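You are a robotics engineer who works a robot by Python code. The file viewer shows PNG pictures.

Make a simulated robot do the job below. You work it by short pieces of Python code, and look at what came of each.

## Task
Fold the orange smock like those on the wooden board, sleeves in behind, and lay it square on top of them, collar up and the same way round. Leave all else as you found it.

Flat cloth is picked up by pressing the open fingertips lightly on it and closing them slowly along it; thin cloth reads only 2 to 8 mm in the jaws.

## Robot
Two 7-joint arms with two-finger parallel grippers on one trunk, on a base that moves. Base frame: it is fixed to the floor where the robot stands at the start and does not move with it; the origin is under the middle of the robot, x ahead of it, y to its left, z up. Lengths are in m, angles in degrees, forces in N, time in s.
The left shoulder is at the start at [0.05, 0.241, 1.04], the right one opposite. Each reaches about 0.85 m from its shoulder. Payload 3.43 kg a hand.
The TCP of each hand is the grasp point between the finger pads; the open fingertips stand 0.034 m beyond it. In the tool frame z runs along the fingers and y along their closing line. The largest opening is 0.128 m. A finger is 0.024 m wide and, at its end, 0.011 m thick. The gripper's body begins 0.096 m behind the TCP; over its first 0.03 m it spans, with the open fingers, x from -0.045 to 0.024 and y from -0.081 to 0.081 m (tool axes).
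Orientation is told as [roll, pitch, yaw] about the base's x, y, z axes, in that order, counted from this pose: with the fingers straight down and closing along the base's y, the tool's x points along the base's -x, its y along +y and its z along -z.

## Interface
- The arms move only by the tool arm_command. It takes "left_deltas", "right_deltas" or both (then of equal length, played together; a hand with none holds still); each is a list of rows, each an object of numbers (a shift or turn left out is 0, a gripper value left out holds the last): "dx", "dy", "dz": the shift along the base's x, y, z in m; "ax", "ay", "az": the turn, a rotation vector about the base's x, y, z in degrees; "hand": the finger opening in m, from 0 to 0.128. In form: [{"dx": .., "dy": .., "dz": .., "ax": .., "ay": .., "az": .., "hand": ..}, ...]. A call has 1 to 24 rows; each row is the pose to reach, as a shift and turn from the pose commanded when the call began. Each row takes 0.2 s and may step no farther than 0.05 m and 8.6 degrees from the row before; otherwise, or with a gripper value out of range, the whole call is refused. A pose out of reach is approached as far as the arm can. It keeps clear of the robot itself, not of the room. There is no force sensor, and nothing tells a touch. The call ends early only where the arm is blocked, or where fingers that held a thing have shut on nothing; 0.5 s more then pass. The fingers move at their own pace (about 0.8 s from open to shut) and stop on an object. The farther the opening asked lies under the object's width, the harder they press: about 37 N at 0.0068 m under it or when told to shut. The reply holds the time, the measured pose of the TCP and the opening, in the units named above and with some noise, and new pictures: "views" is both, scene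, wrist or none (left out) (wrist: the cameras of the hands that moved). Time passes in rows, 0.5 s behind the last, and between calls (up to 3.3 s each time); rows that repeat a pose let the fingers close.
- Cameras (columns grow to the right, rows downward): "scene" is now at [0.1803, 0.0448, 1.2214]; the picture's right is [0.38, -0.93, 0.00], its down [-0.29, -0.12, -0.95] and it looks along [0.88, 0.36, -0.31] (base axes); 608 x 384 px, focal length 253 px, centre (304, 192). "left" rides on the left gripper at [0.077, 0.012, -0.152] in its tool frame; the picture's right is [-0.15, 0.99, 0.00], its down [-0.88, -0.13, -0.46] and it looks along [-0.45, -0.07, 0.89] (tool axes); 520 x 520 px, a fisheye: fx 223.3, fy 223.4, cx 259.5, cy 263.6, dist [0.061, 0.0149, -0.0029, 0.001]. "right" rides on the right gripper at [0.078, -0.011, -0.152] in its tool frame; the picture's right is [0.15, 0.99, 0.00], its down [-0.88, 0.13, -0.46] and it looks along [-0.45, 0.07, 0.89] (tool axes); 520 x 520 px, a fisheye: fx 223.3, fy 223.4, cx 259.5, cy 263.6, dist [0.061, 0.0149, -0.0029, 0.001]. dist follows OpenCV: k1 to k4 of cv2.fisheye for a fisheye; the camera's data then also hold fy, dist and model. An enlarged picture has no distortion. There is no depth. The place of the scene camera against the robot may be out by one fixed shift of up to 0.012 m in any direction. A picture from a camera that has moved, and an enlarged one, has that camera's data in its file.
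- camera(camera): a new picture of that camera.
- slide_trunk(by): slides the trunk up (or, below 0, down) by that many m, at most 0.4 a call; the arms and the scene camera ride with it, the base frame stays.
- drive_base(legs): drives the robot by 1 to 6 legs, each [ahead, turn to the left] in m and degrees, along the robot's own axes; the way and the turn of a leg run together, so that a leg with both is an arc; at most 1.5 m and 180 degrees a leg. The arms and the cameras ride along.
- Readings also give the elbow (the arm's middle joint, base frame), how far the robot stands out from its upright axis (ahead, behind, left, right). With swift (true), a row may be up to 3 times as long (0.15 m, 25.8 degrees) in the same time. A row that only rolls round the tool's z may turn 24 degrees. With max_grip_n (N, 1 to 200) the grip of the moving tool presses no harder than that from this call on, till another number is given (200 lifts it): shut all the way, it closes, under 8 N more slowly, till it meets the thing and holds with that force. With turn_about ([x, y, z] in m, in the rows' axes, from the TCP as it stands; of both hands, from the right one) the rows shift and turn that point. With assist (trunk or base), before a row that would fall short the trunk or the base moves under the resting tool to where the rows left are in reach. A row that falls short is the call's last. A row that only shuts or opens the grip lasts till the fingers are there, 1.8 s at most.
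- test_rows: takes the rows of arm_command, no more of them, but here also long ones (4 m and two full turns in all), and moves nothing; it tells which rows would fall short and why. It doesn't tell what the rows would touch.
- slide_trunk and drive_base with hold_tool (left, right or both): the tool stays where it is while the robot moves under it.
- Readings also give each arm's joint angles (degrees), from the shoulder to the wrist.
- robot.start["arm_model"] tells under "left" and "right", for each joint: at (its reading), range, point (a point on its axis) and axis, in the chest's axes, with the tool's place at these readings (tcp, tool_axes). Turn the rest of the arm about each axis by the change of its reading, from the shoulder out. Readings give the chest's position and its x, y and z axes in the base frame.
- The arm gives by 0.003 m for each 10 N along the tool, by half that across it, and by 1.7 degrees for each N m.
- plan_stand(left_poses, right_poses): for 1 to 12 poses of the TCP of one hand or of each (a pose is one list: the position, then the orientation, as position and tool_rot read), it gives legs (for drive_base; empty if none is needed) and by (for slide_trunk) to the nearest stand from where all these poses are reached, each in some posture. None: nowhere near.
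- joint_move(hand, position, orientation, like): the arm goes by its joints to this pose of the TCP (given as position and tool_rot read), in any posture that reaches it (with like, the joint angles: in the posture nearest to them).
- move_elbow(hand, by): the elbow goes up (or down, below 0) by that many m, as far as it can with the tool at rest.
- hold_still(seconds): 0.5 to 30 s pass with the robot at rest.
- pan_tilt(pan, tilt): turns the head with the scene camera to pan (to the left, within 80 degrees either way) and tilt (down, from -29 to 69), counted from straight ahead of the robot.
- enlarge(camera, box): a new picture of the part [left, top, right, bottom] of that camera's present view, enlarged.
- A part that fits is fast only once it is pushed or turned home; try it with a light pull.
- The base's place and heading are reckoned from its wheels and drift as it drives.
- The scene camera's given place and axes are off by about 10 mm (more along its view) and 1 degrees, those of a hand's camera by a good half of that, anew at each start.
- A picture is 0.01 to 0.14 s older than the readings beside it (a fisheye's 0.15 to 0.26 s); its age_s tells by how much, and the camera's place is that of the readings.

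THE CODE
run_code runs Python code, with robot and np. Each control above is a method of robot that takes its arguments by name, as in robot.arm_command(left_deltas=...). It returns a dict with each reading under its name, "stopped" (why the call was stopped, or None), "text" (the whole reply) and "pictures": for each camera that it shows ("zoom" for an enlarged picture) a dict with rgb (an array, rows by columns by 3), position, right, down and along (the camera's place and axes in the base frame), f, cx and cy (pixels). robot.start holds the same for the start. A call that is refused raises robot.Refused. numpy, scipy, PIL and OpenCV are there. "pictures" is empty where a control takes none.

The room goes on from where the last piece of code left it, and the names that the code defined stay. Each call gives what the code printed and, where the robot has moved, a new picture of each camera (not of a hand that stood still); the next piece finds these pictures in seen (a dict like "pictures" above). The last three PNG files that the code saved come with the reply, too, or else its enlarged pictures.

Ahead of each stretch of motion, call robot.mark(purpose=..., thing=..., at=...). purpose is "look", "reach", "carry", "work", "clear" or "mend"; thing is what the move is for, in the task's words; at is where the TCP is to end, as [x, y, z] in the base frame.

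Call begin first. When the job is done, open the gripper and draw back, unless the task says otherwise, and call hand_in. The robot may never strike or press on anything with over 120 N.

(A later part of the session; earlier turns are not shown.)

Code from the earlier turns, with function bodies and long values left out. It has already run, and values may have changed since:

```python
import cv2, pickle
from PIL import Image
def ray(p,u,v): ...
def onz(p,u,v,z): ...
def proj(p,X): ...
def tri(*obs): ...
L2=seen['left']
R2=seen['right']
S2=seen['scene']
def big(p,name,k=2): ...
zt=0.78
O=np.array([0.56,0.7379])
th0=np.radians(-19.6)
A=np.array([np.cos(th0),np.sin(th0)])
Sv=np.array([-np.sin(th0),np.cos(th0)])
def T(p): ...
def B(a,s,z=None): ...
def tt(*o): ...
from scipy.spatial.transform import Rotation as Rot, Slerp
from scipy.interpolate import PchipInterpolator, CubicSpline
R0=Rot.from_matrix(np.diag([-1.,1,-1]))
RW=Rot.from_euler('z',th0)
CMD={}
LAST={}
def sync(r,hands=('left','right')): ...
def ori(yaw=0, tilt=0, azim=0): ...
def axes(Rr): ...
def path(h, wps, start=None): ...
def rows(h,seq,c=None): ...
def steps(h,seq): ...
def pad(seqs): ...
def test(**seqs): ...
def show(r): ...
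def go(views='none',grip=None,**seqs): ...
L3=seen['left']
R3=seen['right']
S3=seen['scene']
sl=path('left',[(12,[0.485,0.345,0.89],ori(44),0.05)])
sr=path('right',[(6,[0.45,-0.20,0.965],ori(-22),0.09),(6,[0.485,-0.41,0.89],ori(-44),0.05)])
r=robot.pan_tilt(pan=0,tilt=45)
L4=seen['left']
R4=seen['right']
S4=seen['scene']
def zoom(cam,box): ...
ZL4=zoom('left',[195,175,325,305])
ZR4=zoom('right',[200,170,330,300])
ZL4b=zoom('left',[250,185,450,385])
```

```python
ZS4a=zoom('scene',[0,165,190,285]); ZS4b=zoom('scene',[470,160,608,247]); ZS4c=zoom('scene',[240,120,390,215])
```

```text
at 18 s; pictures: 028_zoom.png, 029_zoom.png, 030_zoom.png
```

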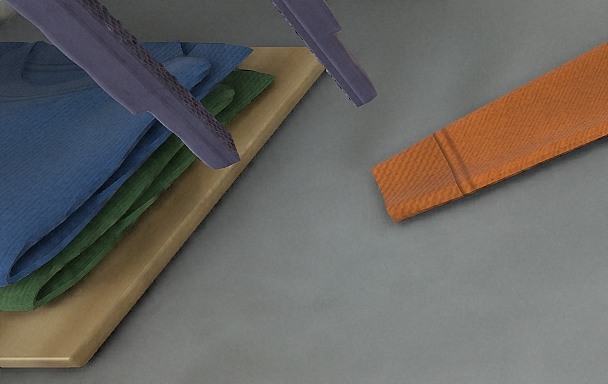

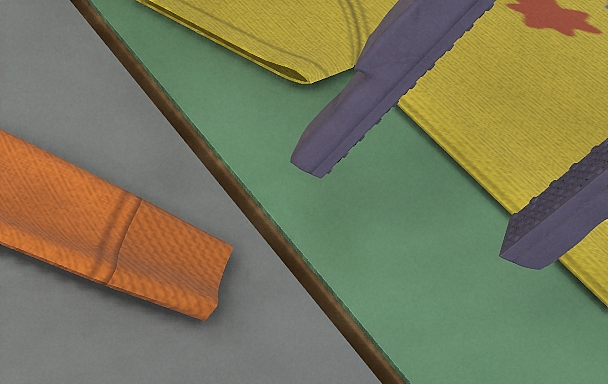

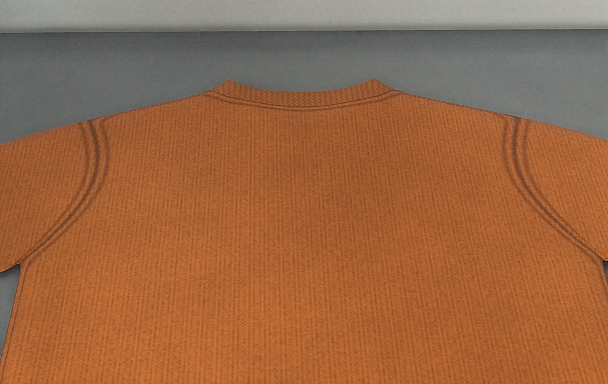

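```python
from scipy.optimize import least_squares
def Mx(p): return np.stack([p['right'],p['down'],p['along']],1)
OBS=[]  # cam, parent, pic, u, v, name, sigma(rad)
def ob(name,*lst):
    for cam,par,pic,u,v in lst:
        OBS.append((cam,par,pic,u,v,name,0.003 if pic is not par else 0.005))
l3=lambda u,v:('left',L3,L3,u,v); r3=lambda u,v:('right',R3,R3,u,v); s3=lambda u,v:('scene',S3,S3,u,v)
l4=lambda u,v,z=None:('left',L4,z or L4,u,v); r4=lambda u,v,z=None:('right',R4,z or R4,u,v); s4=lambda u,v,z=None:('scene',S4,z or S4,u,v)
ob('cLn',l4(222,153,ZL4),s4(395,222,ZS4a),l3(253,279),r3(411,267),s3(194,232))
ob('cLf',l4(239,295,ZL4),s4(372,168,ZS4a),l3(273,295),r3(415,285),s3(190,216))
ob('cRn',r4(312,146,ZR4),s4(206,320,ZS4b),r3(46,225),l3(22,309))
ob('cRf',r4(297,300,ZR4),s4(233,246,ZS4b),r3(41,238))
ob('hL',s4(237.5,276.5),l4(129,56),r3(313,200),l3(129,257),s3(287,297))
ob('hR',s4(406.5,276.5),r4(399,39),r3(139,182),l3(46,274),s3(471,347))
ob('pL',s4(20,264,ZS4c),l4(84,215)); ob('pR',s4(603,261,ZS4c),r4(449,202))
ob('bNR',l4(233,84,ZL4b),s4(78,360,ZS4a),l3(316,223),r3(466,235),s3(114,250))
ob('bNL',l4(434,249,ZL4b),l3(428,210),s3(27,234)); ob('bFR',l4(23,318,ZL4b),s3(186,179))
r=LAST['r']
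def toolpt(r,h,x): return np.array(r[h+'_position'])+(Rot.from_euler('xyz',r[h+'_tool_rot'],degrees=True)*R0).apply(x)
r4r=robot.camera(camera='scene')
FIX=[(l4(134,277,ZL4),'left',-1),(l4(349,244,ZL4),'left',1),(r4(115,235,ZR4),'right',-1),(r4(350,268,ZR4),'right',1)]
FIX2=[(s4(308,169,ZS4b),'right',1),(s4(522,262,ZS4b),'right',-1),(s4(228,165,ZS4a),'left',1),(s4(366,102,ZS4a),'left',-1)]
names=sorted({o[5] for o in OBS}); cams=['scene','left','right']
def corr(par,pic,c):
    M=Mx(par); Rc=M@Rot.from_rotvec(c[:3]).as_matrix()@M.T
    q=dict(pic); q['position']=np.array(pic['position'])+M@c[3:]
    for k in('right','down','along'): q[k]=Rc@np.array(pic[k])
    return q
def rr(q,u,v,X):
    d=ray(q,u,v); e=X-q['position']; return np.cross(d,e/np.linalg.norm(e))
def res(x):
    C={c:x[6*i:6*i+6] for i,c in enumerate(cams)}; P={n:x[21+3*i:24+3*i] for i,n in enumerate(names)}; out=[]
    for cam,par,pic,u,v,n,sg in OBS: out+=list(rr(corr(par,pic,C[cam]),u,v,P[n])/sg)
    for (cam,par,pic,u,v),h,sg in FIX: out+=list(rr(corr(par,pic,C[cam]),u,v,toolpt(r4r,h,[x[18],sg*0.0255,0.034]))/0.005)
    for (cam,par,pic,u,v),h,sg in FIX2: out+=list(rr(corr(par,pic,C[cam]),u,v,toolpt(r4r,h,[0,sg*0.030,0.034]))/0.008)
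    for c in cams:
        k=1 if c=='scene' else 0.6
        out+=list(C[c][:3]/np.radians(0.8*k))+list(C[c][3:]/(0.008*k))
    out+=[(x[18]-0.010)/0.002]
    for n in names: out.append((P[n][2]-(x[20] if n[0]=='b' else x[19]))/0.0015)
    return np.array(out)
x0=np.r_[np.zeros(18),0.01,0.785,0.795,np.concatenate([tri(*[(o[2],o[3],o[4]) for o in OBS if o[5]==n])[0] for n in names])]
sol=least_squares(res,x0,loss='soft_l1'); x=sol.x
cov=np.linalg.inv(sol.jac.T@sol.jac)
CAL={c:x[6*i:6*i+6] for i,c in enumerate(cams)}
for c in cams: print(c,np.degrees(CAL[c][:3]).round(2),CAL[c][3:].round(4))
print(x[18:21],np.sqrt(np.diag(cov))[18:21],'rms',np.sqrt(np.mean(sol.fun**2)),np.abs(sol.fun).max())
for i,n in enumerate(names): print(n,T(x[21+3*i:24+3*i]))
```

```text
Traceback (most recent call last):
  File "code14", line 43, in <module>
    sol=least_squares(res,x0,loss='soft_l1'); x=sol.x
  File "code14", line 34, in res
    for (cam,par,pic,u,v),h,sg in FIX: out+=list(rr(corr(par,pic,C[cam]),u,v,toolpt(r4r,h,[x[18],sg*0.0255,0.034]))/0.005)
                                                                             ~~~~~~^^^^^^^^^^^^^^^^^^^^^^^^^^^^^^^
  File "code14", line 19, in toolpt
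    def toolpt(r,h,x): return np.array(r[h+'_position'])+(Rot.from_euler('xyz',r[h+'_tool_rot'],degrees=True)*R0).apply(x)
                                       ~^^^^^^^^^^^^^^^
KeyError: 'left_position'
at 18 s; pictures: none, as the robot has not moved
```

```python
r4r={'left_position':B(0.485,0.345,0.89),'right_position':B(0.485,-0.41,0.89),'left_tool_rot':[0,0,44-19.6],'right_tool_rot':[0,0,-44-19.6]}
sol=least_squares(res,x0,loss='soft_l1'); x=sol.x
cov=np.linalg.inv(sol.jac.T@sol.jac)
CAL={c:x[6*i:6*i+6] for i,c in enumerate(cams)}
for c in cams: print(c,np.degrees(CAL[c][:3]).round(2),CAL[c][3:].round(4))
print(x[18:21],np.sqrt(np.diag(cov))[18:21],'rms',np.sqrt(np.mean(sol.fun**2)),np.abs(sol.fun).max())
for i,n in enumerate(names): print(n,T(x[21+3*i:24+3*i]))
n=len(OBS); print([(o[0],o[5],round(float(np.linalg.norm(sol.fun[3*i:3*i+3])),1)) for i,o in enumerate(OBS)]); print(np.linalg.norm(sol.fun[3*n:3*n+24].reshape(-1,3),axis=1))
```

```text
scene [-0.5  -0.52 -0.34] [0.0025 0.0032 0.0046]
left [-0.29 -0.72  0.22] [ 0.0062 -0.0011 -0.0049]
right [-0.17  0.35  0.12] [0.002  0.0029 0.0122]
[0.00986358 0.78704782 0.78759392] [0.00130204 0.00278436 0.00356592] rms 0.5496806071377641 2.5407748786483926
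bFR [0.6163 0.4417 0.7877]
bNL [0.3888 0.6466 0.7873]
bNR [0.3907 0.438  0.7877]
cLf [0.5117 0.3578 0.7879]
cLn [0.4751 0.3266 0.787 ]
cRf [ 0.5218 -0.4097  0.7874]
cRn [ 0.4849 -0.3793  0.7868]
hL [0.396  0.1059 0.7872]
hR [ 0.3994 -0.1585  0.7868]
pL [0.604  0.1308 0.7871]
pR [ 0.608  -0.1791  0.7862]
[('left', 'cLn', 0.4), ('scene', 'cLn', 0.5), ('left', 'cLn', 0.8), ('right', 'cLn', 0.6), ('scene', 'cLn', 0.6), ('left', 'cLf', 0.3), ('scene', 'cLf', 0.3), ('left', 'cLf', 1.3), ('right', 'cLf', 0.5), ('scene', 'cLf', 0.5), ('right', 'cRn', 0.3), ('scene', 'cRn', 0.3), ('right', 'cRn', 1.0), ('left', 'cRn', 1.7), ('right', 'cRf', 0.3), ('scene', 'cRf', 0.9), ('right', 'cRf', 1.5), ('scene', 'hL', 0.2), ('left', 'hL', 1.0), ('right', 'hL', 0.7), ('left', 'hL', 1.3), ('scene', 'hL', 1.4), ('scene', 'hR', 0.1), ('right', 'hR', 0.1), ('right', 'hR', 0.3), ('left', 'hR', 0.9), ('scene', 'hR', 0.1), ('scene', 'pL', 0.9), ('left', 'pL', 0.9), ('scene', 'pR', 0.5), ('right', 'pR', 0.6), ('left', 'bNR', 0.4), ('scene', 'bNR', 0.5), ('left', 'bNR', 0.9), ('right', 'bNR', 0.8), ('scene', 'bNR', 2.5), ('left', 'bNL', 0.7), ('left', 'bNL', 0.9), ('scene', 'bNL', 1.3), ('left', 'bFR', 0.2), ('scene', 'bFR', 1.1)]
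[1.12687981 0.68992479 0.55445742 1.2298357  0.30696824 0.89929516
 0.96211326 0.81500806]
at 18 s; pictures: none, as the robot has not moved
```

```python
def fix(cam,par,pic=None): return corr(par,pic or par,CAL[cam])
def top(q,z,name,a0=0.30,a1=0.86,s0=-0.45,s1=0.45,ppm=1300,marks=(),grid=0.05):
    H=int((a1-a0)*ppm); W=int((s1-s0)*ppm)
    aa,ss=np.meshgrid(a1-(np.arange(H)+.5)/ppm,s1-(np.arange(W)+.5)/ppm,indexing='ij')
    X=np.stack([O[0]+aa*A[0]+ss*Sv[0],O[1]+aa*A[1]+ss*Sv[1],np.full_like(aa,z)],-1).reshape(-1,3)
    uv=proj(q,X).reshape(H,W,2).astype(np.float32)
    im=cv2.remap(np.ascontiguousarray(q['rgb']),uv[...,0],uv[...,1],cv2.INTER_CUBIC); ov=im.copy()
    for a in np.arange(np.ceil(a0/grid)*grid,a1,grid):
        y=int((a1-a)*ppm); cv2.line(ov,(0,y),(W,y),(255,255,255),1); cv2.putText(im,'%.2f'%a,(2,y-2),0,0.4,(255,255,0),1); cv2.putText(ov,'%.2f'%a,(2,y-2),0,0.4,(255,255,0),1)
    for s in np.arange(np.ceil(s0/grid)*grid,s1,grid):
        xx=int((s1-s)*ppm); cv2.line(ov,(xx,0),(xx,H),(255,255,255),1); cv2.putText(im,'%.2f'%s,(xx+2,H-4),0,0.4,(255,255,0),1); cv2.putText(ov,'%.2f'%s,(xx+2,H-4),0,0.4,(255,255,0),1)
    im=cv2.addWeighted(im,0.75,ov,0.25,0)
    for a,s in marks: cv2.circle(im,(int((s1-s)*ppm),int((a1-a)*ppm)),3,(0,255,255),-1)
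    Image.fromarray(im).save(name); return im
top(fix('scene',S4),0.787,'a.png')
q=fix('scene',S4,ZS4c)
for n,(u,v) in dict(shL=(92,119),shR=(521,117),nL=(228,80),nR=(376,78),nC=(303,92)).items(): print(n,T(onz(q,u,v,0.787)))
q=fix('left',L4,ZL4b); q2=fix('scene',S4,ZS4a)
print('blue NR',tt((q,255,152),(q2,6,283),(fix('left',L3),336,240)))
print('blue FR low',tt((q,65,324),(q2,252,49)))
print('green FR low',tt((q,64,306),(q2,276,76)))
print('blue NL',tt((q,430,285),(fix('left',L3),429,232),(fix('right',R3),518,262)))
```

```text
shL [0.731  0.1087 0.787 ]
shR [ 0.735  -0.1561  0.787 ]
nL [0.7739 0.0262 0.787 ]
nR [ 0.7768 -0.0695  0.787 ]
nC [ 0.7608 -0.022   0.787 ]
blue NR (array([0.4111, 0.4605, 0.8214]), array([0.0023, 0.0027, 0.0034]))
blue FR low (array([0.5771, 0.4502, 0.822 ]), array([0.0003, 0.0003]))
green FR low (array([0.5845, 0.4586, 0.7914]), array([0., 0.]))
blue NL (array([0.4079, 0.6191, 0.8265]), array([0.0027, 0.0029, 0.0055]))
at 18 s; pictures: a.png
```

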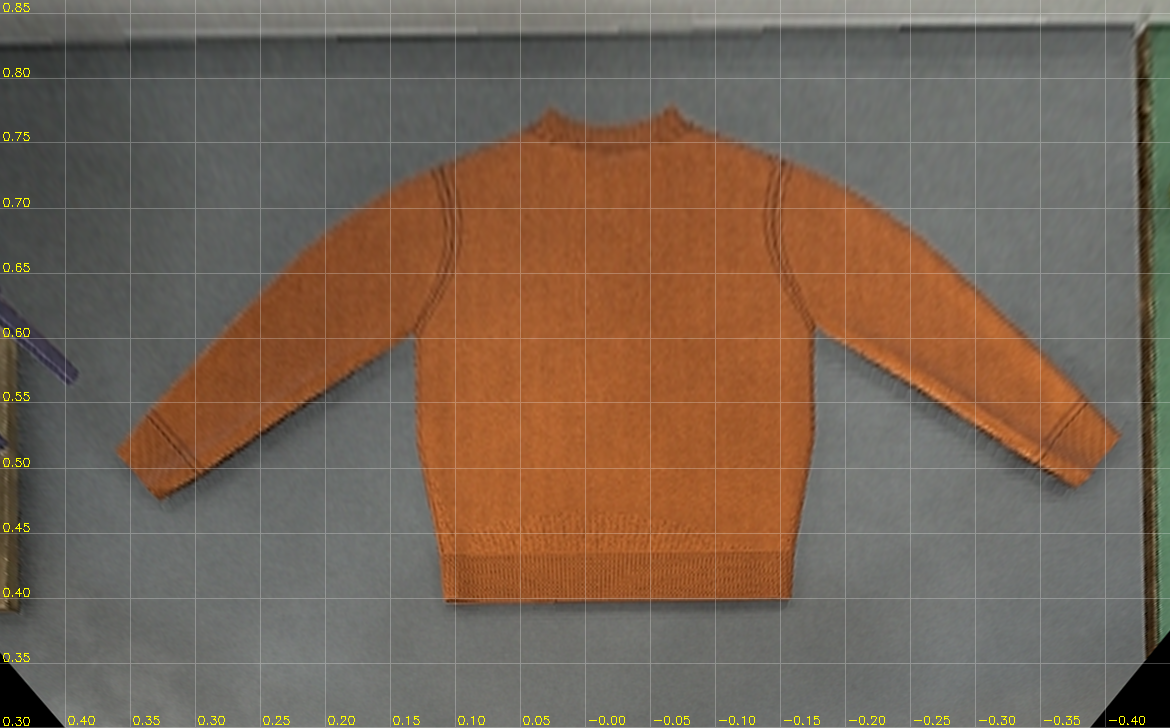

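```python
cL=np.array([0.4934,0.3422]); cR=np.array([0.5034,-0.3945])
uL=np.array([np.cos(np.radians(130.4)),np.sin(np.radians(130.4))]); uR=np.array([np.cos(np.radians(-129.5)),np.sin(np.radians(-129.5))])
gL=cL-0.015*uL; gR=cR-0.015*uR
RL=ori(40.4); RR=ori(-39.5)
sl=path('left',[(3,[*gL,0.835],RL,0.042),(3,[*gL,0.816],None,None)])
sr=path('right',[(3,[*gR,0.835],RR,0.042),(3,[*gR,0.816],None,None)])
robot.mark(purpose='reach',thing='cuffs of the orange smock',at=list(B(*gL,0.816)))
r=go(left=sl,right=sr)
r=robot.enlarge(camera='left',box=[195,175,325,305]); r=robot.enlarge(camera='right',box=[200,170,330,300]);r=robot.enlarge(camera='scene',box=[480,180,560,240])
```

```text
left at [0.5025 0.3305 0.8163] cmd [0.5031 0.3308 0.816 ] rot [-0.1 -0.2 40.4] w 0.0415 q [-44.0, 136.1, 26.1, 101.2, 119.5, -60.0, 71.4] elbow [0.265  0.4511 1.193 ]
right at [ 0.5122 -0.3823  0.8167] cmd [ 0.5129 -0.3829  0.816 ] rot [  0.   -0.3 -39.6] w 0.0418 q [94.6, 65.2, -93.9, 94.9, -88.3, 90.1, -110.8] elbow [ 0.241  -0.5128  1.051 ]
t 19.3 chest [0.0428 0.0017 1.0401] stopped None
at 19 s; pictures: scene, right, left, 033_zoom.png, 034_zoom.png, 035_zoom.png
```

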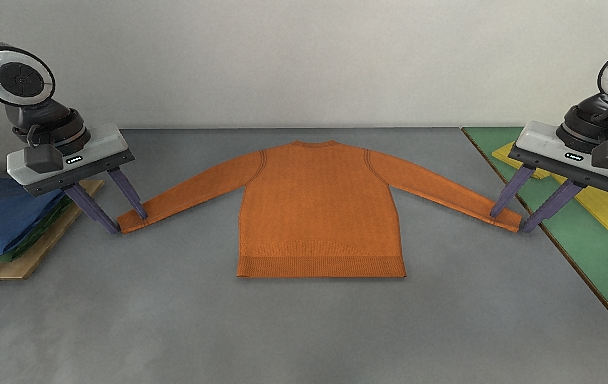

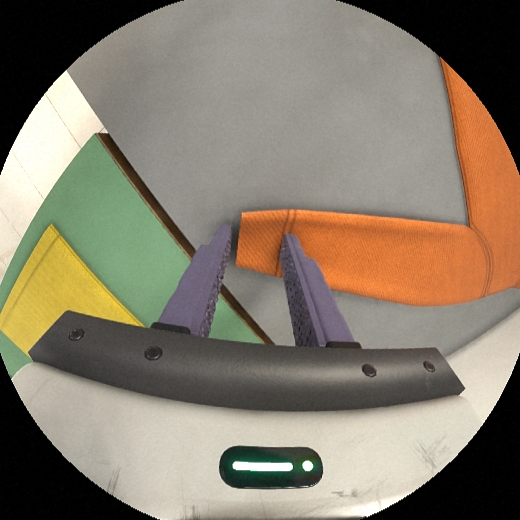

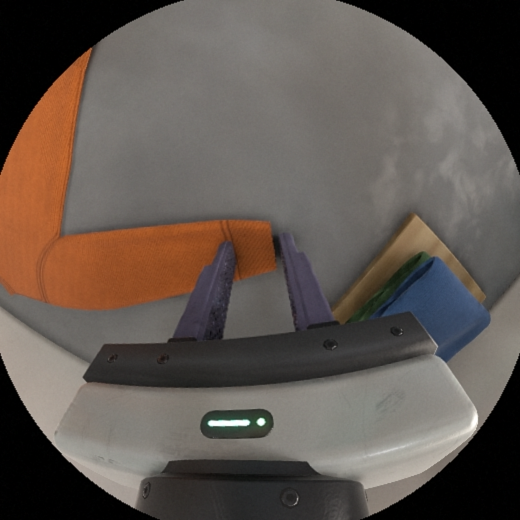

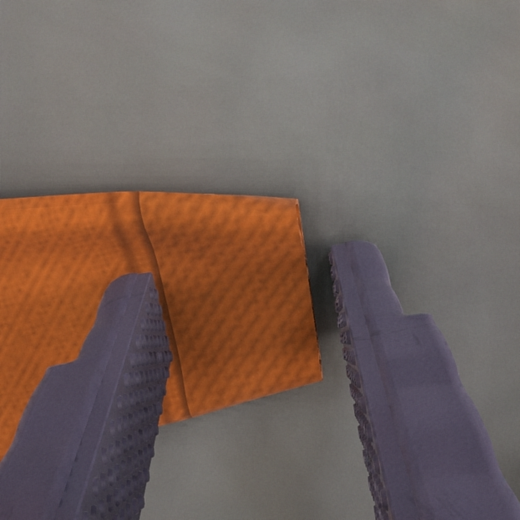

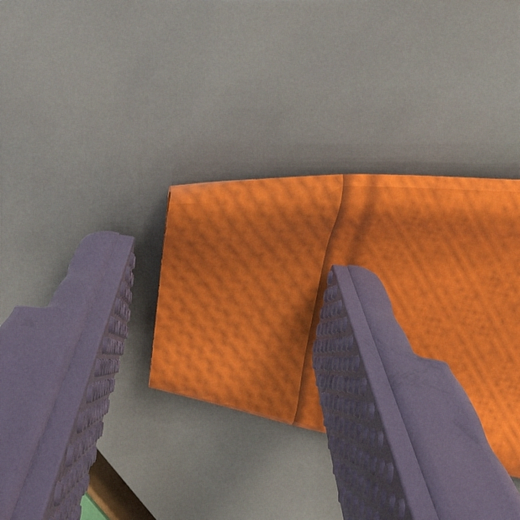

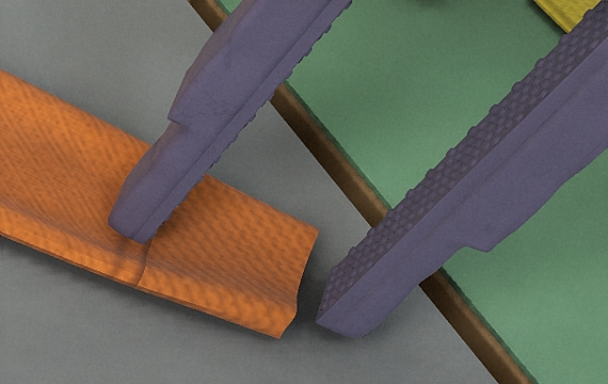

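```python
r=go(left=path('left',[(2,[*gL,0.811],None,None)]),right=path('right',[(2,[*gR,0.811],None,None)]))
r=robot.enlarge(camera='scene',box=[480,180,560,240])
```

```text
left at [0.5024 0.3305 0.8153] cmd [0.5031 0.3308 0.811 ] rot [-0.5 -0.3 40.4] w 0.0415 q [-44.2, 135.9, 26.1, 101.3, 119.3, -59.5, 71.4] elbow [0.2656 0.4524 1.192 ]
right at [ 0.5123 -0.3826  0.8158] cmd [ 0.5129 -0.3829  0.811 ] rot [  0.5  -0.3 -39.6] w 0.0418 q [94.3, 65.4, -93.8, 94.7, -88.2, 89.5, -111.1] elbow [ 0.24   -0.5131  1.05  ]
t 20.0 chest [0.0417 0.0018 1.0404] stopped None
at 20 s; pictures: scene, 038_zoom.png
```

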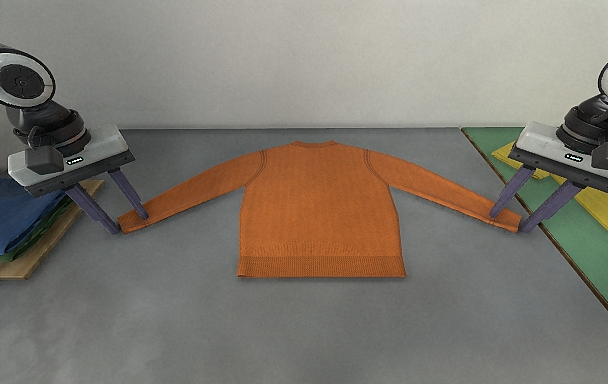

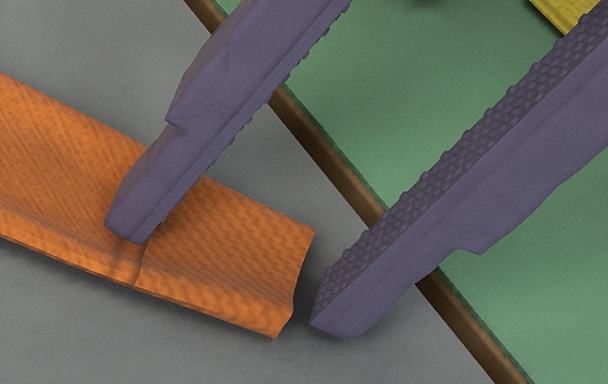

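```python
gL2=gL-0.012*uL; gR2=gR-0.012*uR
robot.mark(purpose='work',thing='cuffs of the orange smock',at=list(B(*gL2,0.814)))
r=go(left=path('left',[(7,[*gL2,0.8138],None,0.0),(2,None,None,None)]),right=path('right',[(7,[*gR2,0.8142],None,0.0),(2,None,None,None)]))
r=robot.enlarge(camera='left',box=[195,175,325,305]); r=robot.enlarge(camera='right',box=[200,170,330,300]);r=robot.enlarge(camera='scene',box=[470,180,550,240])
```

```text
left at [0.5114 0.3212 0.8158] cmd [0.5109 0.3216 0.8138] rot [-0.4 -0.1 40.6] w 0.0034 q [-46.5, 136.9, 28.9, 99.5, 119.3, -60.7, 72.3] elbow [0.2736 0.4478 1.188 ]
right at [ 0.5207 -0.3736  0.8163] cmd [ 0.5206 -0.3737  0.8142] rot [  0.2   0.2 -39.5] w 0.0034 q [94.2, 63.1, -93.6, 93.0, -87.8, 90.0, -110.7] elbow [ 0.2507 -0.5072  1.051 ]
t 23.1 chest [0.0426 0.0017 1.0403] stopped None
at 23 s; pictures: scene, right, left, 041_zoom.png, 042_zoom.png, 043_zoom.png
```

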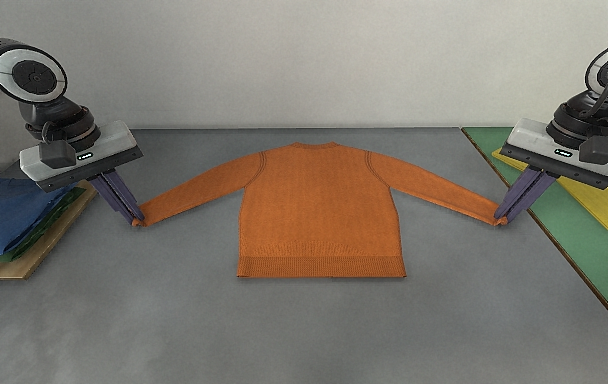

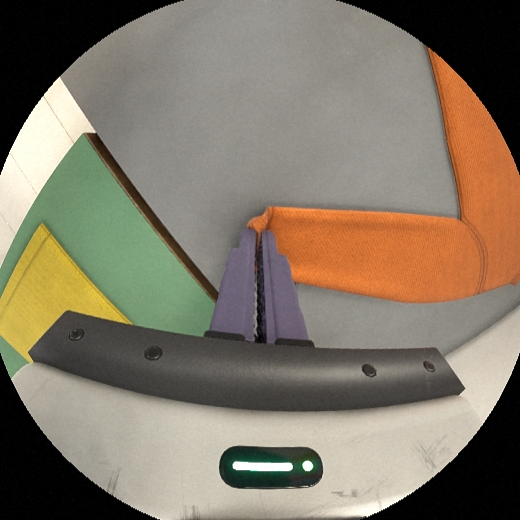

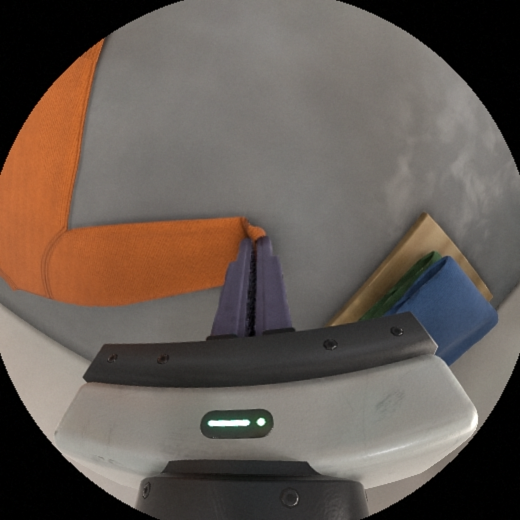

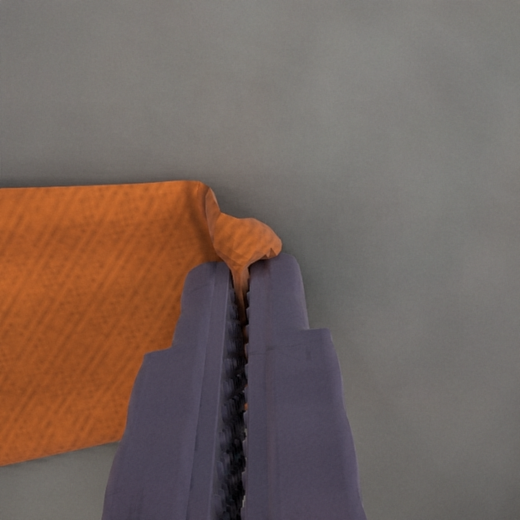

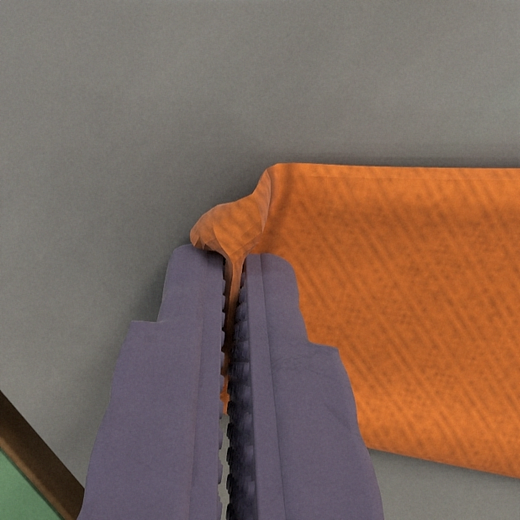

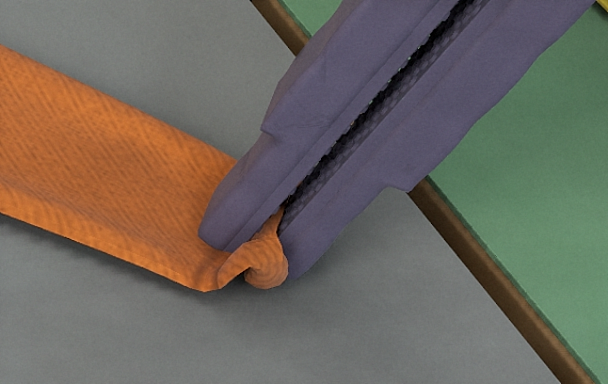

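```python
def arc(h,end,height,n,R1,w=None,Rmid=None,ease=True):
    c=CMD[h]; p0=c['p']; p1=np.array(end,float); out=[]
    sl=Slerp([0,1],Rot.concatenate([c['R'],R1])) if Rmid is None else Slerp([0,.5,1],Rot.concatenate([c['R'],Rmid,R1]))
    for k in range(1,n+1):
        t=k/n; e=(0.6*t+0.4*(3*t*t-2*t**3)) if ease else t; ph=np.pi*e; f=(1-np.cos(ph))/2
        p=p0+(p1-p0)*f; p[2]+=height*np.sin(ph)
        out.append(dict(p=p,R=sl(0.5*t+0.5*f),w=c['w'] if w is None else w))
    return out
eL=[0.447,0.019,0.830]
sl=arc('left',eL,0.115,20,ori(-67,25,23))
test(left=sl)
robot.mark(purpose='work',thing='left sleeve of the orange smock',at=list(B(*eL)))
r=go(left=sl)
big(robot.camera(camera='scene')['pictures']['scene'],'a.png')
```

```text
{'left': (np.float64(0.0291), np.float64(7.9))} 20
left hand would fall short: row 11, 12, 13, 14, 15, 16, 17, 18, 19, 20 (row 11: joint 1, 2 at its end (1 is at the shoulder); short by 0.015 m and 4.0 degrees; another posture of the arm reaches the last pose; with assist the robot looks for a place from which the rows are in reach)
!! time: 25.7
left_position: [1.0605, 0.7255, 0.9373]
left_tool_rot: [13.3, -6.6, -36.6]
left_width: 0.0034
left_joint angles: [-66.4, 146.7, 86.0, 108.9, 98.9, -100.1, 57.7]
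left_elbow: [1.014, 0.997, 1.146]
left hand out of reach, approached as far as the arm can: row 11 (row 11: joint 1, 2 at its end (1 is at the shoulder); short by 0.015 m and 4.0 degrees)
right_position: [0.9252, 0.2113, 0.8163]
right_tool_rot: [0.2, 0.2, -59.1]
right_width: 0.0034
right_joint angles: [94.3, 63.0, -93.5, 92.9, -87.8, 90.2, -110.7]
right_elbow: [0.627, 0.176, 1.05]
left joints allow a turn about the tool's z of: [230.0, -110.0]
trunk travel left (down, up): [-0.211, 0.19]
robot x, y, heading: [0.5987, 0.7232, -19.6]
stands out: [0.54, 0.28, 0.45, 0.57]
chest position: [0.6009, 0.7254, 1.0395]
chest axes: [[0.9421, -0.3353, 0.0004], [0.3353, 0.9421, -0.0003], [-0.0003, 0.0004, 1.0]]
head pan, tilt: [0.0, 45.0]
left at [0.4757 0.1562 0.9373] cmd [0.4757 0.1562 0.9373] rot [ 13.3  -6.6 -17. ] w 0.0034 q [-66.4, 146.7, 86.0, 108.9, 98.9, -100.1, 57.7] elbow [0.3408 0.3964 1.146 ]
right at [ 0.5207 -0.3736  0.8163] cmd [ 0.5206 -0.3737  0.8142] rot [  0.2   0.2 -39.5] w 0.0034 q [94.3, 63.0, -93.5, 92.9, -87.8, 90.2, -110.7] elbow [ 0.2516 -0.5069  1.05  ]
t 25.7 chest [0.0427 0.0019 1.0395] stopped None
at 26 s; pictures: scene, left, a.png
```

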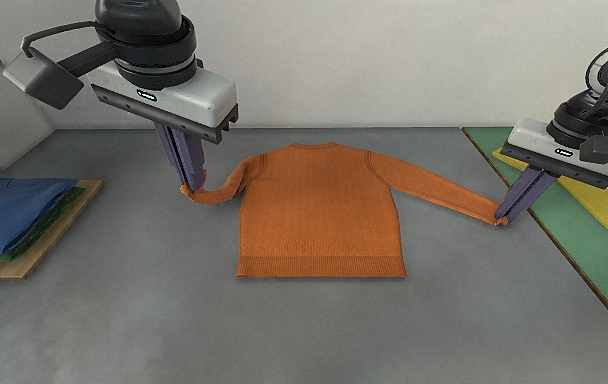

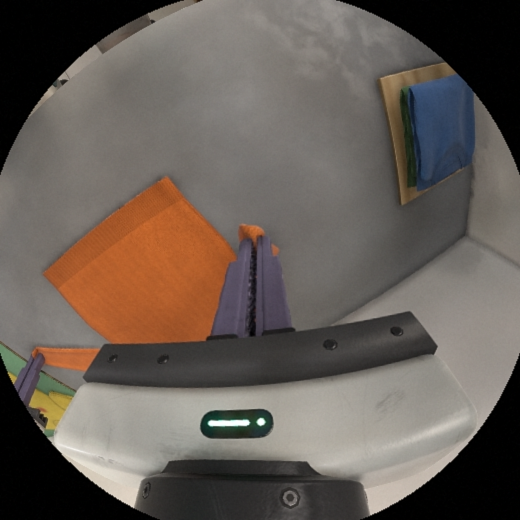

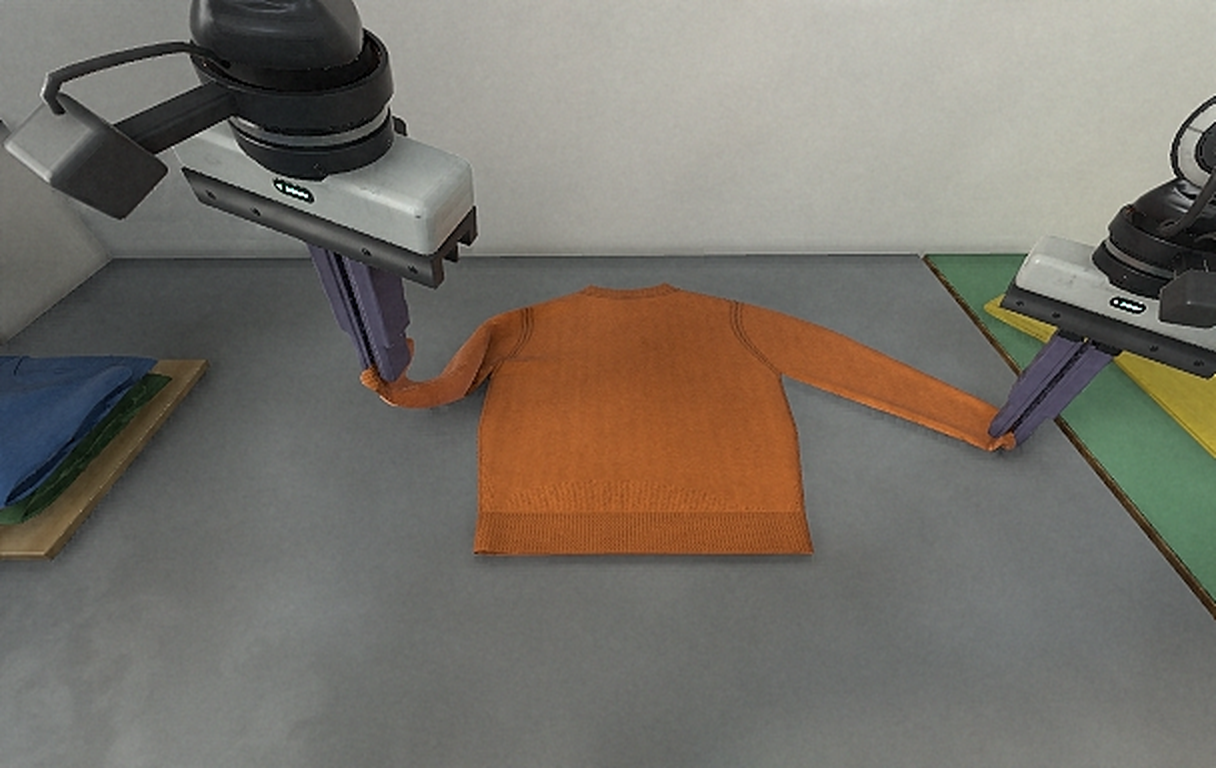

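```python
AM=robot.start['arm_model']
CH=np.array([0.0428,0.0018,1.040])
def fk(h,q,ch=None):
    m=AM[h]; Rr=np.eye(3); t=np.zeros(3); pts=[]
    for i in range(7):
        ax=np.array(m['axis'][i]); ax/=np.linalg.norm(ax); p=np.array(m['point'][i]); pts.append(Rr@p+t)
        Ri=Rot.from_rotvec(ax*np.radians(q[i]-m['at'][i])).as_matrix()
        t=t+Rr@(p-Ri@p); Rr=Rr@Ri
    ch=CH if ch is None else ch
    return Rr@np.array(m['tcp'])+t+ch,Rot.from_matrix(Rr@np.array(m['tool_axes']).T)*R0.inv(),np.array(pts)+ch
def ik(h,p,Rr,q0,wr=0.3,margin=2,wq=1e-5,ch=None):
    rg=np.array(AM[h]['range']); lo=rg[:,0]+margin; hi=rg[:,1]-margin; q0=np.array(q0,float)
    def f(q):
        pp,R_,_=fk(h,q,ch); return np.r_[pp-p,wr*(R_*Rr.inv()).as_rotvec(),wq*(q-q0)]
    s=least_squares(f,np.clip(q0,lo+1e-3,hi-1e-3),bounds=(lo,hi),x_scale=50)
    pp,R_,pts=fk(h,s.x,ch); return s.x.round(1),round(float(np.linalg.norm(pp-p)),4),round(float(np.degrees((R_*Rr.inv()).magnitude())),1),R_,pts
ql=LAST['r']['left_joint angles']; print(fk('left',ql)[0],fk('left',ql)[1].as_euler('xyz',degrees=True))
q,e,a,R_,pts=ik('left',np.array(eL),ori(-67,25,23),ql,wr=0.01); print(q,e,a,axes(R_).round(2))
for az in(-40,-50,-60,-70,-80):
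    print(az,[(t,ik('left',np.array(eL),ori(-67,t,az),ql)[1:3]) for t in(30,35,40,45,50)])
```

```text
[0.47561332 0.15585887 0.9375816 ] [ 13.343115    -6.52795668 -17.03086229]
[-64.  145.   58.5 128.7  69.3 -36.1  30.1] 0.0005 39.1 [[-0.16  0.94  0.31]
 [ 0.81  0.31 -0.49]
 [-0.56  0.17 -0.81]]
-40 [(30, (0.0232, 2.6)), (35, (0.0184, 2.0)), (40, (0.0151, 1.6)), (45, (0.0135, 1.4)), (50, (0.0137, 1.4))]
-50 [(30, (0.0147, 1.5)), (35, (0.0079, 0.8)), (40, (0.0026, 0.2)), (45, (0.0, 0.0)), (50, (0.0, 0.0))]
-60 [(30, (0.0085, 0.8)), (35, (0.0, 0.0)), (40, (0.0, 0.0)), (45, (0.0, 0.0)), (50, (0.0, 0.0))]
-70 [(30, (0.0053, 0.5)), (35, (0.0, 0.0)), (40, (0.0, 0.0)), (45, (0.0, 0.0)), (50, (0.0, 0.0))]
-80 [(30, (0.0058, 0.5)), (35, (0.0, 0.0)), (40, (0.0, 0.0)), (45, (0.0, 0.0)), (50, (0.0, 0.0))]
at 26 s; pictures: none, as the robot has not moved
```

```python
def ok(**s):
    r=test(**s); return 'every row is in reach' in r['text']
eL=[0.437,0.036,0.833]
sl=path('left',[(3,[0.462,0.125,0.935],ori(-32,25,-62),None),(4,[0.446,0.068,0.895],ori(-54,34,-60),None),(4,eL,ori(-67,36,-56),None)])
if ok(left=sl):
    robot.mark(purpose='work',thing='left sleeve of the orange smock',at=list(B(*eL)))
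    r=go(left=sl)
    S=robot.camera(camera='scene')['pictures']['scene']; big(S,'a.png')
```

```text
{'left': (np.float64(0.0201), np.float64(11.7))} 11
every row is in reach
Traceback (most recent call last):
  File "code22", line 7, in <module>
    r=go(left=sl)
  File "code10", line 52, in go
    r=robot.arm_command(**kw); LAST['r']=r
Refused: row 1 steps farther than a row can; nothing moved
at 26 s; pictures: scene
```

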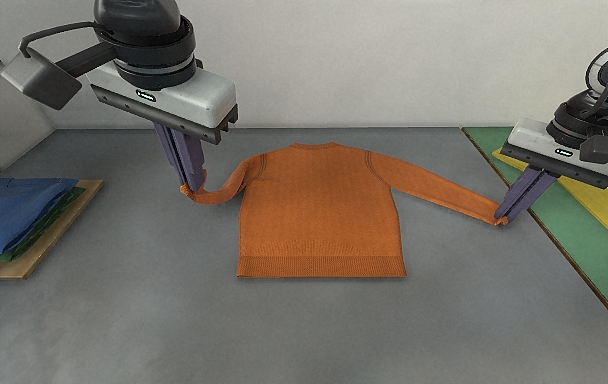

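```python
sl=path('left',[(5,[0.462,0.125,0.935],ori(-32,25,-62),None),(4,[0.446,0.068,0.895],ori(-54,34,-60),None),(4,eL,ori(-67,36,-56),None)])
if ok(left=sl):
    r=go(left=sl)
    S=robot.camera(camera='scene')['pictures']['scene']; big(S,'a.png')
```

```text
{'left': (np.float64(0.021), np.float64(7.0))} 13
every row is in reach
left at [0.4363 0.0362 0.8327] cmd [0.437 0.036 0.833] rot [  8.1 -35.1 -69.7] w 0.0031 q [-60.5, 142.7, 55.2, 132.6, 66.5, -35.4, 40.3] elbow [0.3217 0.4172 1.157 ]
right at [ 0.5208 -0.3735  0.8163] cmd [ 0.5206 -0.3737  0.8142] rot [  0.2   0.2 -39.5] w 0.0034 q [94.2, 63.0, -93.6, 93.0, -87.8, 90.1, -110.7] elbow [ 0.2507 -0.5072  1.051 ]
t 29.5 chest [0.0429 0.0019 1.0402] stopped None
at 30 s; pictures: scene, left, a.png
```

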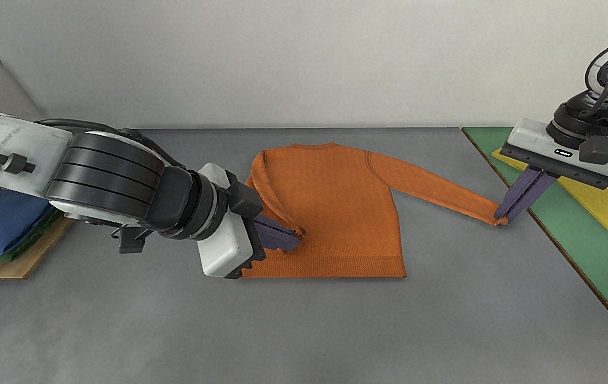

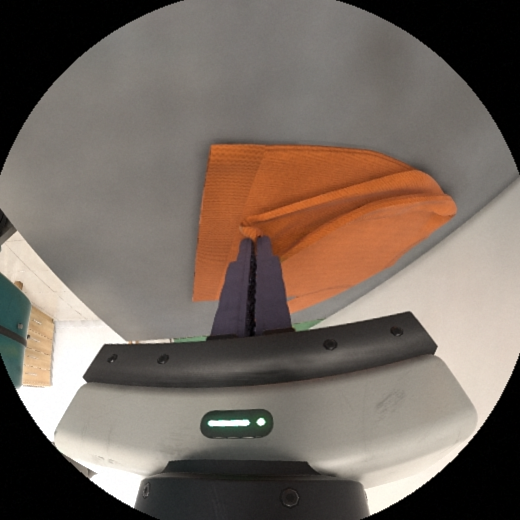

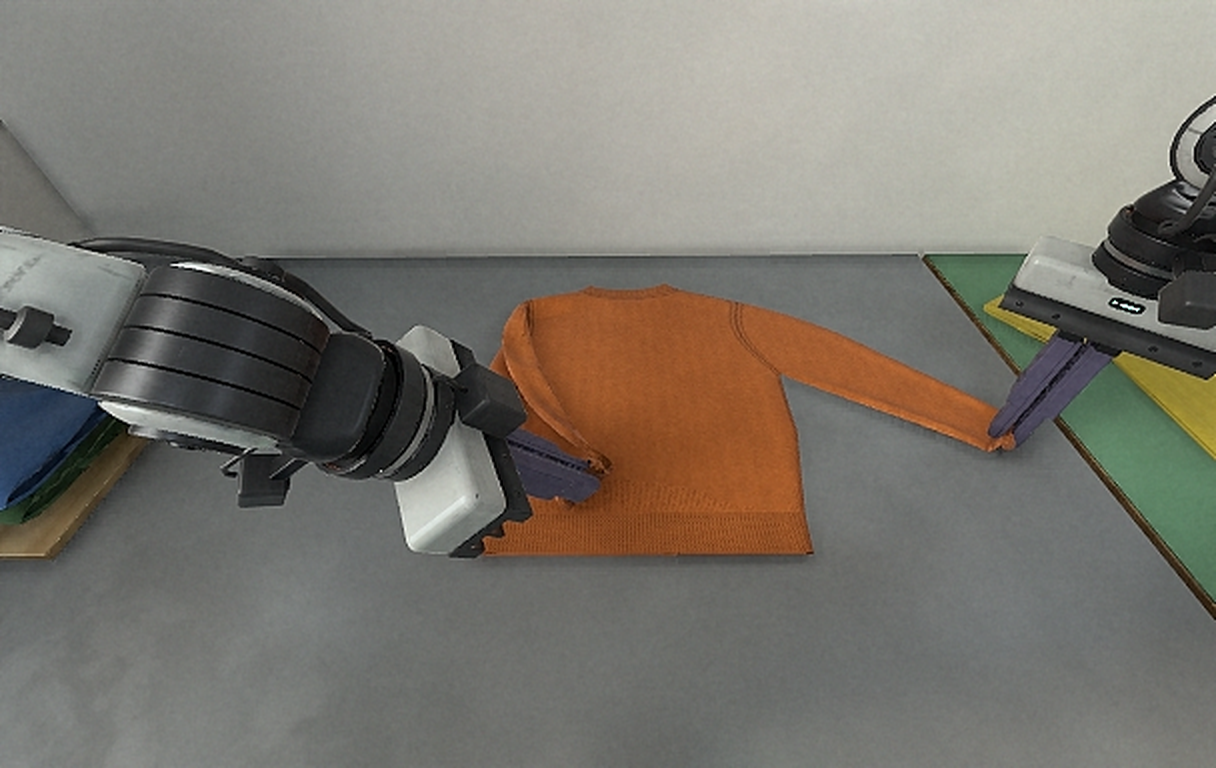

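```python
Z=zoom('left',[220,110,470,330]); Z=zoom('scene',[220,135,400,265])
```

```text
at 30 s; pictures: 056_zoom.png, 057_zoom.png
```

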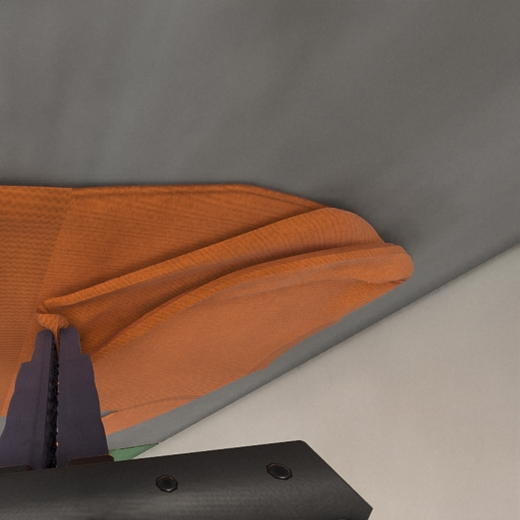

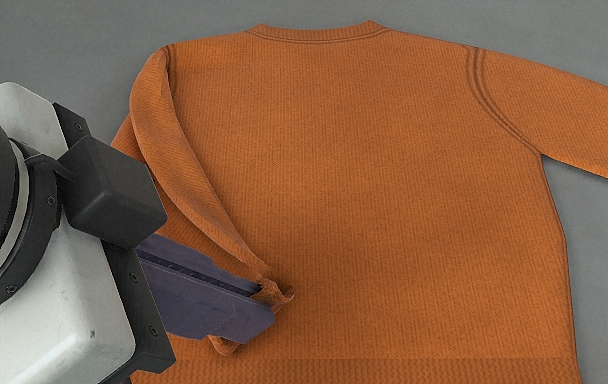

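```python
u1=np.array([np.cos(np.radians(203)),np.sin(np.radians(203)),0]); p=CMD['left']['p']
sl=path('left',[(4,p+0.016*u1+[0,0,0.002],None,0.036),(2,p+0.022*u1+[-0.005,0.012,0.028],None,None),(5,[0.42,0.16,0.93],ori(-45,28,-58),0.04)])
if ok(left=sl):
    robot.mark(purpose='clear',thing='left sleeve of the orange smock',at=list(B(0.42,0.16,0.93)))
    r=go(left=sl)
    Z=zoom('scene',[220,135,420,285])
```

```text
{'left': (np.float64(0.0386), np.float64(4.7))} 11
every row is in reach
left at [0.419  0.1601 0.9298] cmd [0.42 0.16 0.93] rot [ -6.9 -27.3 -43.9] w 0.0387 q [-41.4, 117.1, 57.9, 131.8, 111.6, -58.0, 17.0] elbow [0.2043 0.5113 1.15  ]
right at [ 0.5207 -0.3736  0.8163] cmd [ 0.5206 -0.3737  0.8142] rot [  0.2   0.2 -39.5] w 0.0034 q [94.3, 63.1, -93.5, 93.0, -87.8, 90.1, -110.7] elbow [ 0.2507 -0.5072  1.051 ]
t 32.2 chest [0.0428 0.0018 1.0401] stopped None
at 32 s; pictures: scene, left, 060_zoom.png
```

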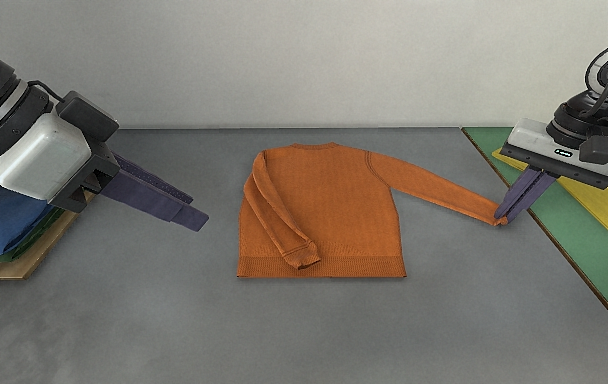

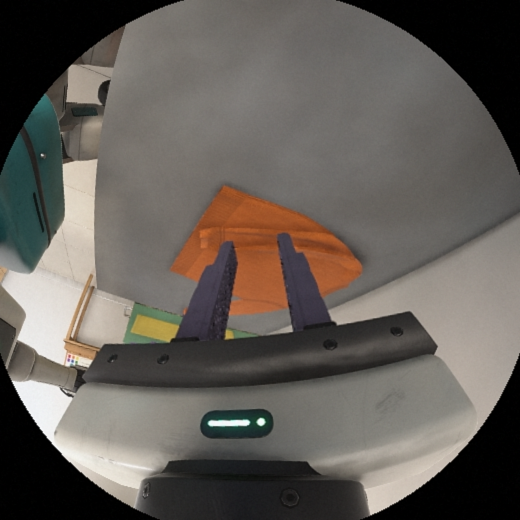

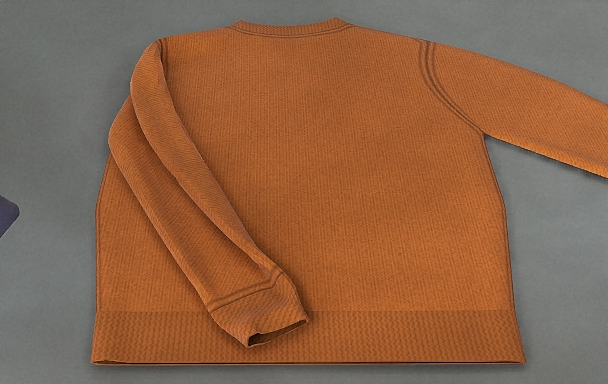

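```python
S=seen['scene']
im=top(fix('scene',S,Z),0.789,'a.png',a0=0.37,a1=0.80,s0=-0.22,s1=0.2,ppm=2000,marks=[(a,0.053) for a in np.arange(0.4,0.76,0.03)]+[(a,-0.103) for a in np.arange(0.4,0.76,0.03)])
Z2=zoom('left',[165,170,375,330]); Image.fromarray(Z2['rgb']).save('b.png')
```

```text
at 32 s; pictures: a.png, b.png
```

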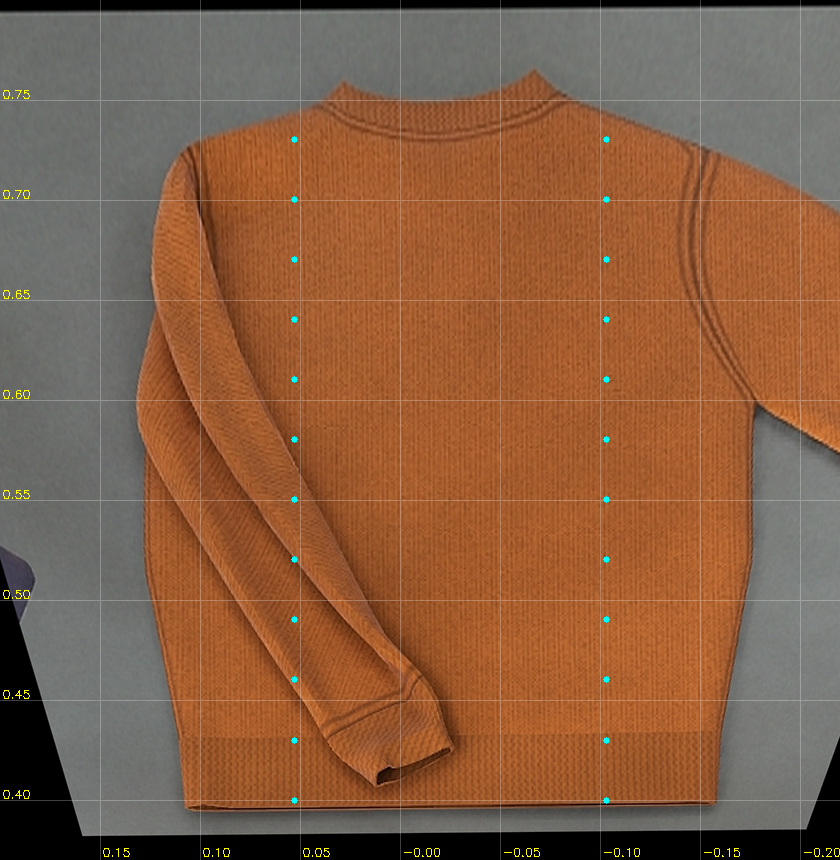

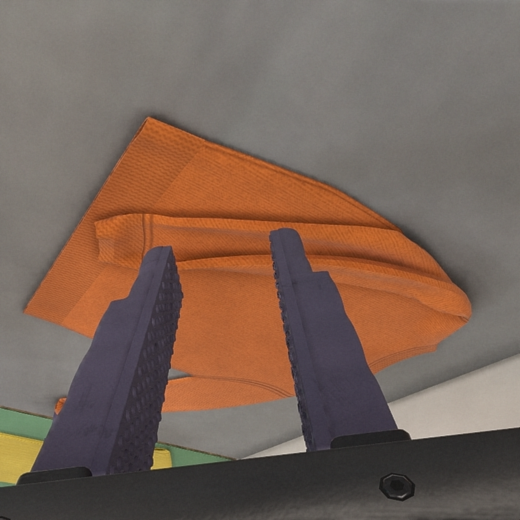

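```python
def tcp(tip,Rr): return np.array(tip,float)-0.034*axes(Rr)[:,2]
sh=np.array([0.728,-0.155]); dr=np.array([-0.9855,-0.169]); nn=np.array([0.169,-0.9855])
sR=Slerp([0,0.5,1],Rot.concatenate([CMD['right']['R'],ori(10,38,10),ori(62,28,-28)]))
sr=[]; N=24
for k in range(1,N+1):
    t=k/N; e=0.6*t+0.4*(3*t*t-2*t**3); ph=np.pi*e
    rad=np.interp(e,[0,0.5,0.7,1],[0.180,0.168,0.160,0.138]); al=np.interp(e,[0,0.5,0.7,1],[0.241,0.242,0.246,0.255])
    xy=sh+al*dr+rad*np.cos(ph)*nn; z=0.782+0.016*e+rad*np.sin(ph)
    Rr=sR(e); sr.append(dict(p=tcp([*xy,z],Rr),R=Rr,w=0.0))
print(sr[-1]['p'])
if ok(right=sr):
    robot.mark(purpose='work',thing='right sleeve of the orange smock',at=list(B(*sr[-1]['p'])))
    r=go(right=sr)
    Z=zoom('scene',[220,135,420,285]); Z2=zoom('right',[50,130,330,330])
```

```text
[ 0.43928186 -0.05460228  0.82802022]
{'right': (np.float64(0.0266), np.float64(6.2))} 24
every row is in reach
left at [0.4195 0.1604 0.9297] cmd [0.42 0.16 0.93] rot [ -6.6 -27.2 -44. ] w 0.0387 q [-41.3, 117.2, 57.9, 131.8, 111.4, -58.2, 17.2] elbow [0.2047 0.5103 1.151 ]
right at [ 0.4389 -0.0545  0.8281] cmd [ 0.4393 -0.0546  0.828 ] rot [-27.8  -0.2  61.9] w 0.0031 q [104.1, 13.1, -102.6, 119.3, -102.9, 94.2, -136.2] elbow [ 0.3911 -0.2905  1.111 ]
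t 37.5 chest [0.043  0.0016 1.0404] stopped None
at 37 s; pictures: scene, right, 065_zoom.png, 066_zoom.png
```

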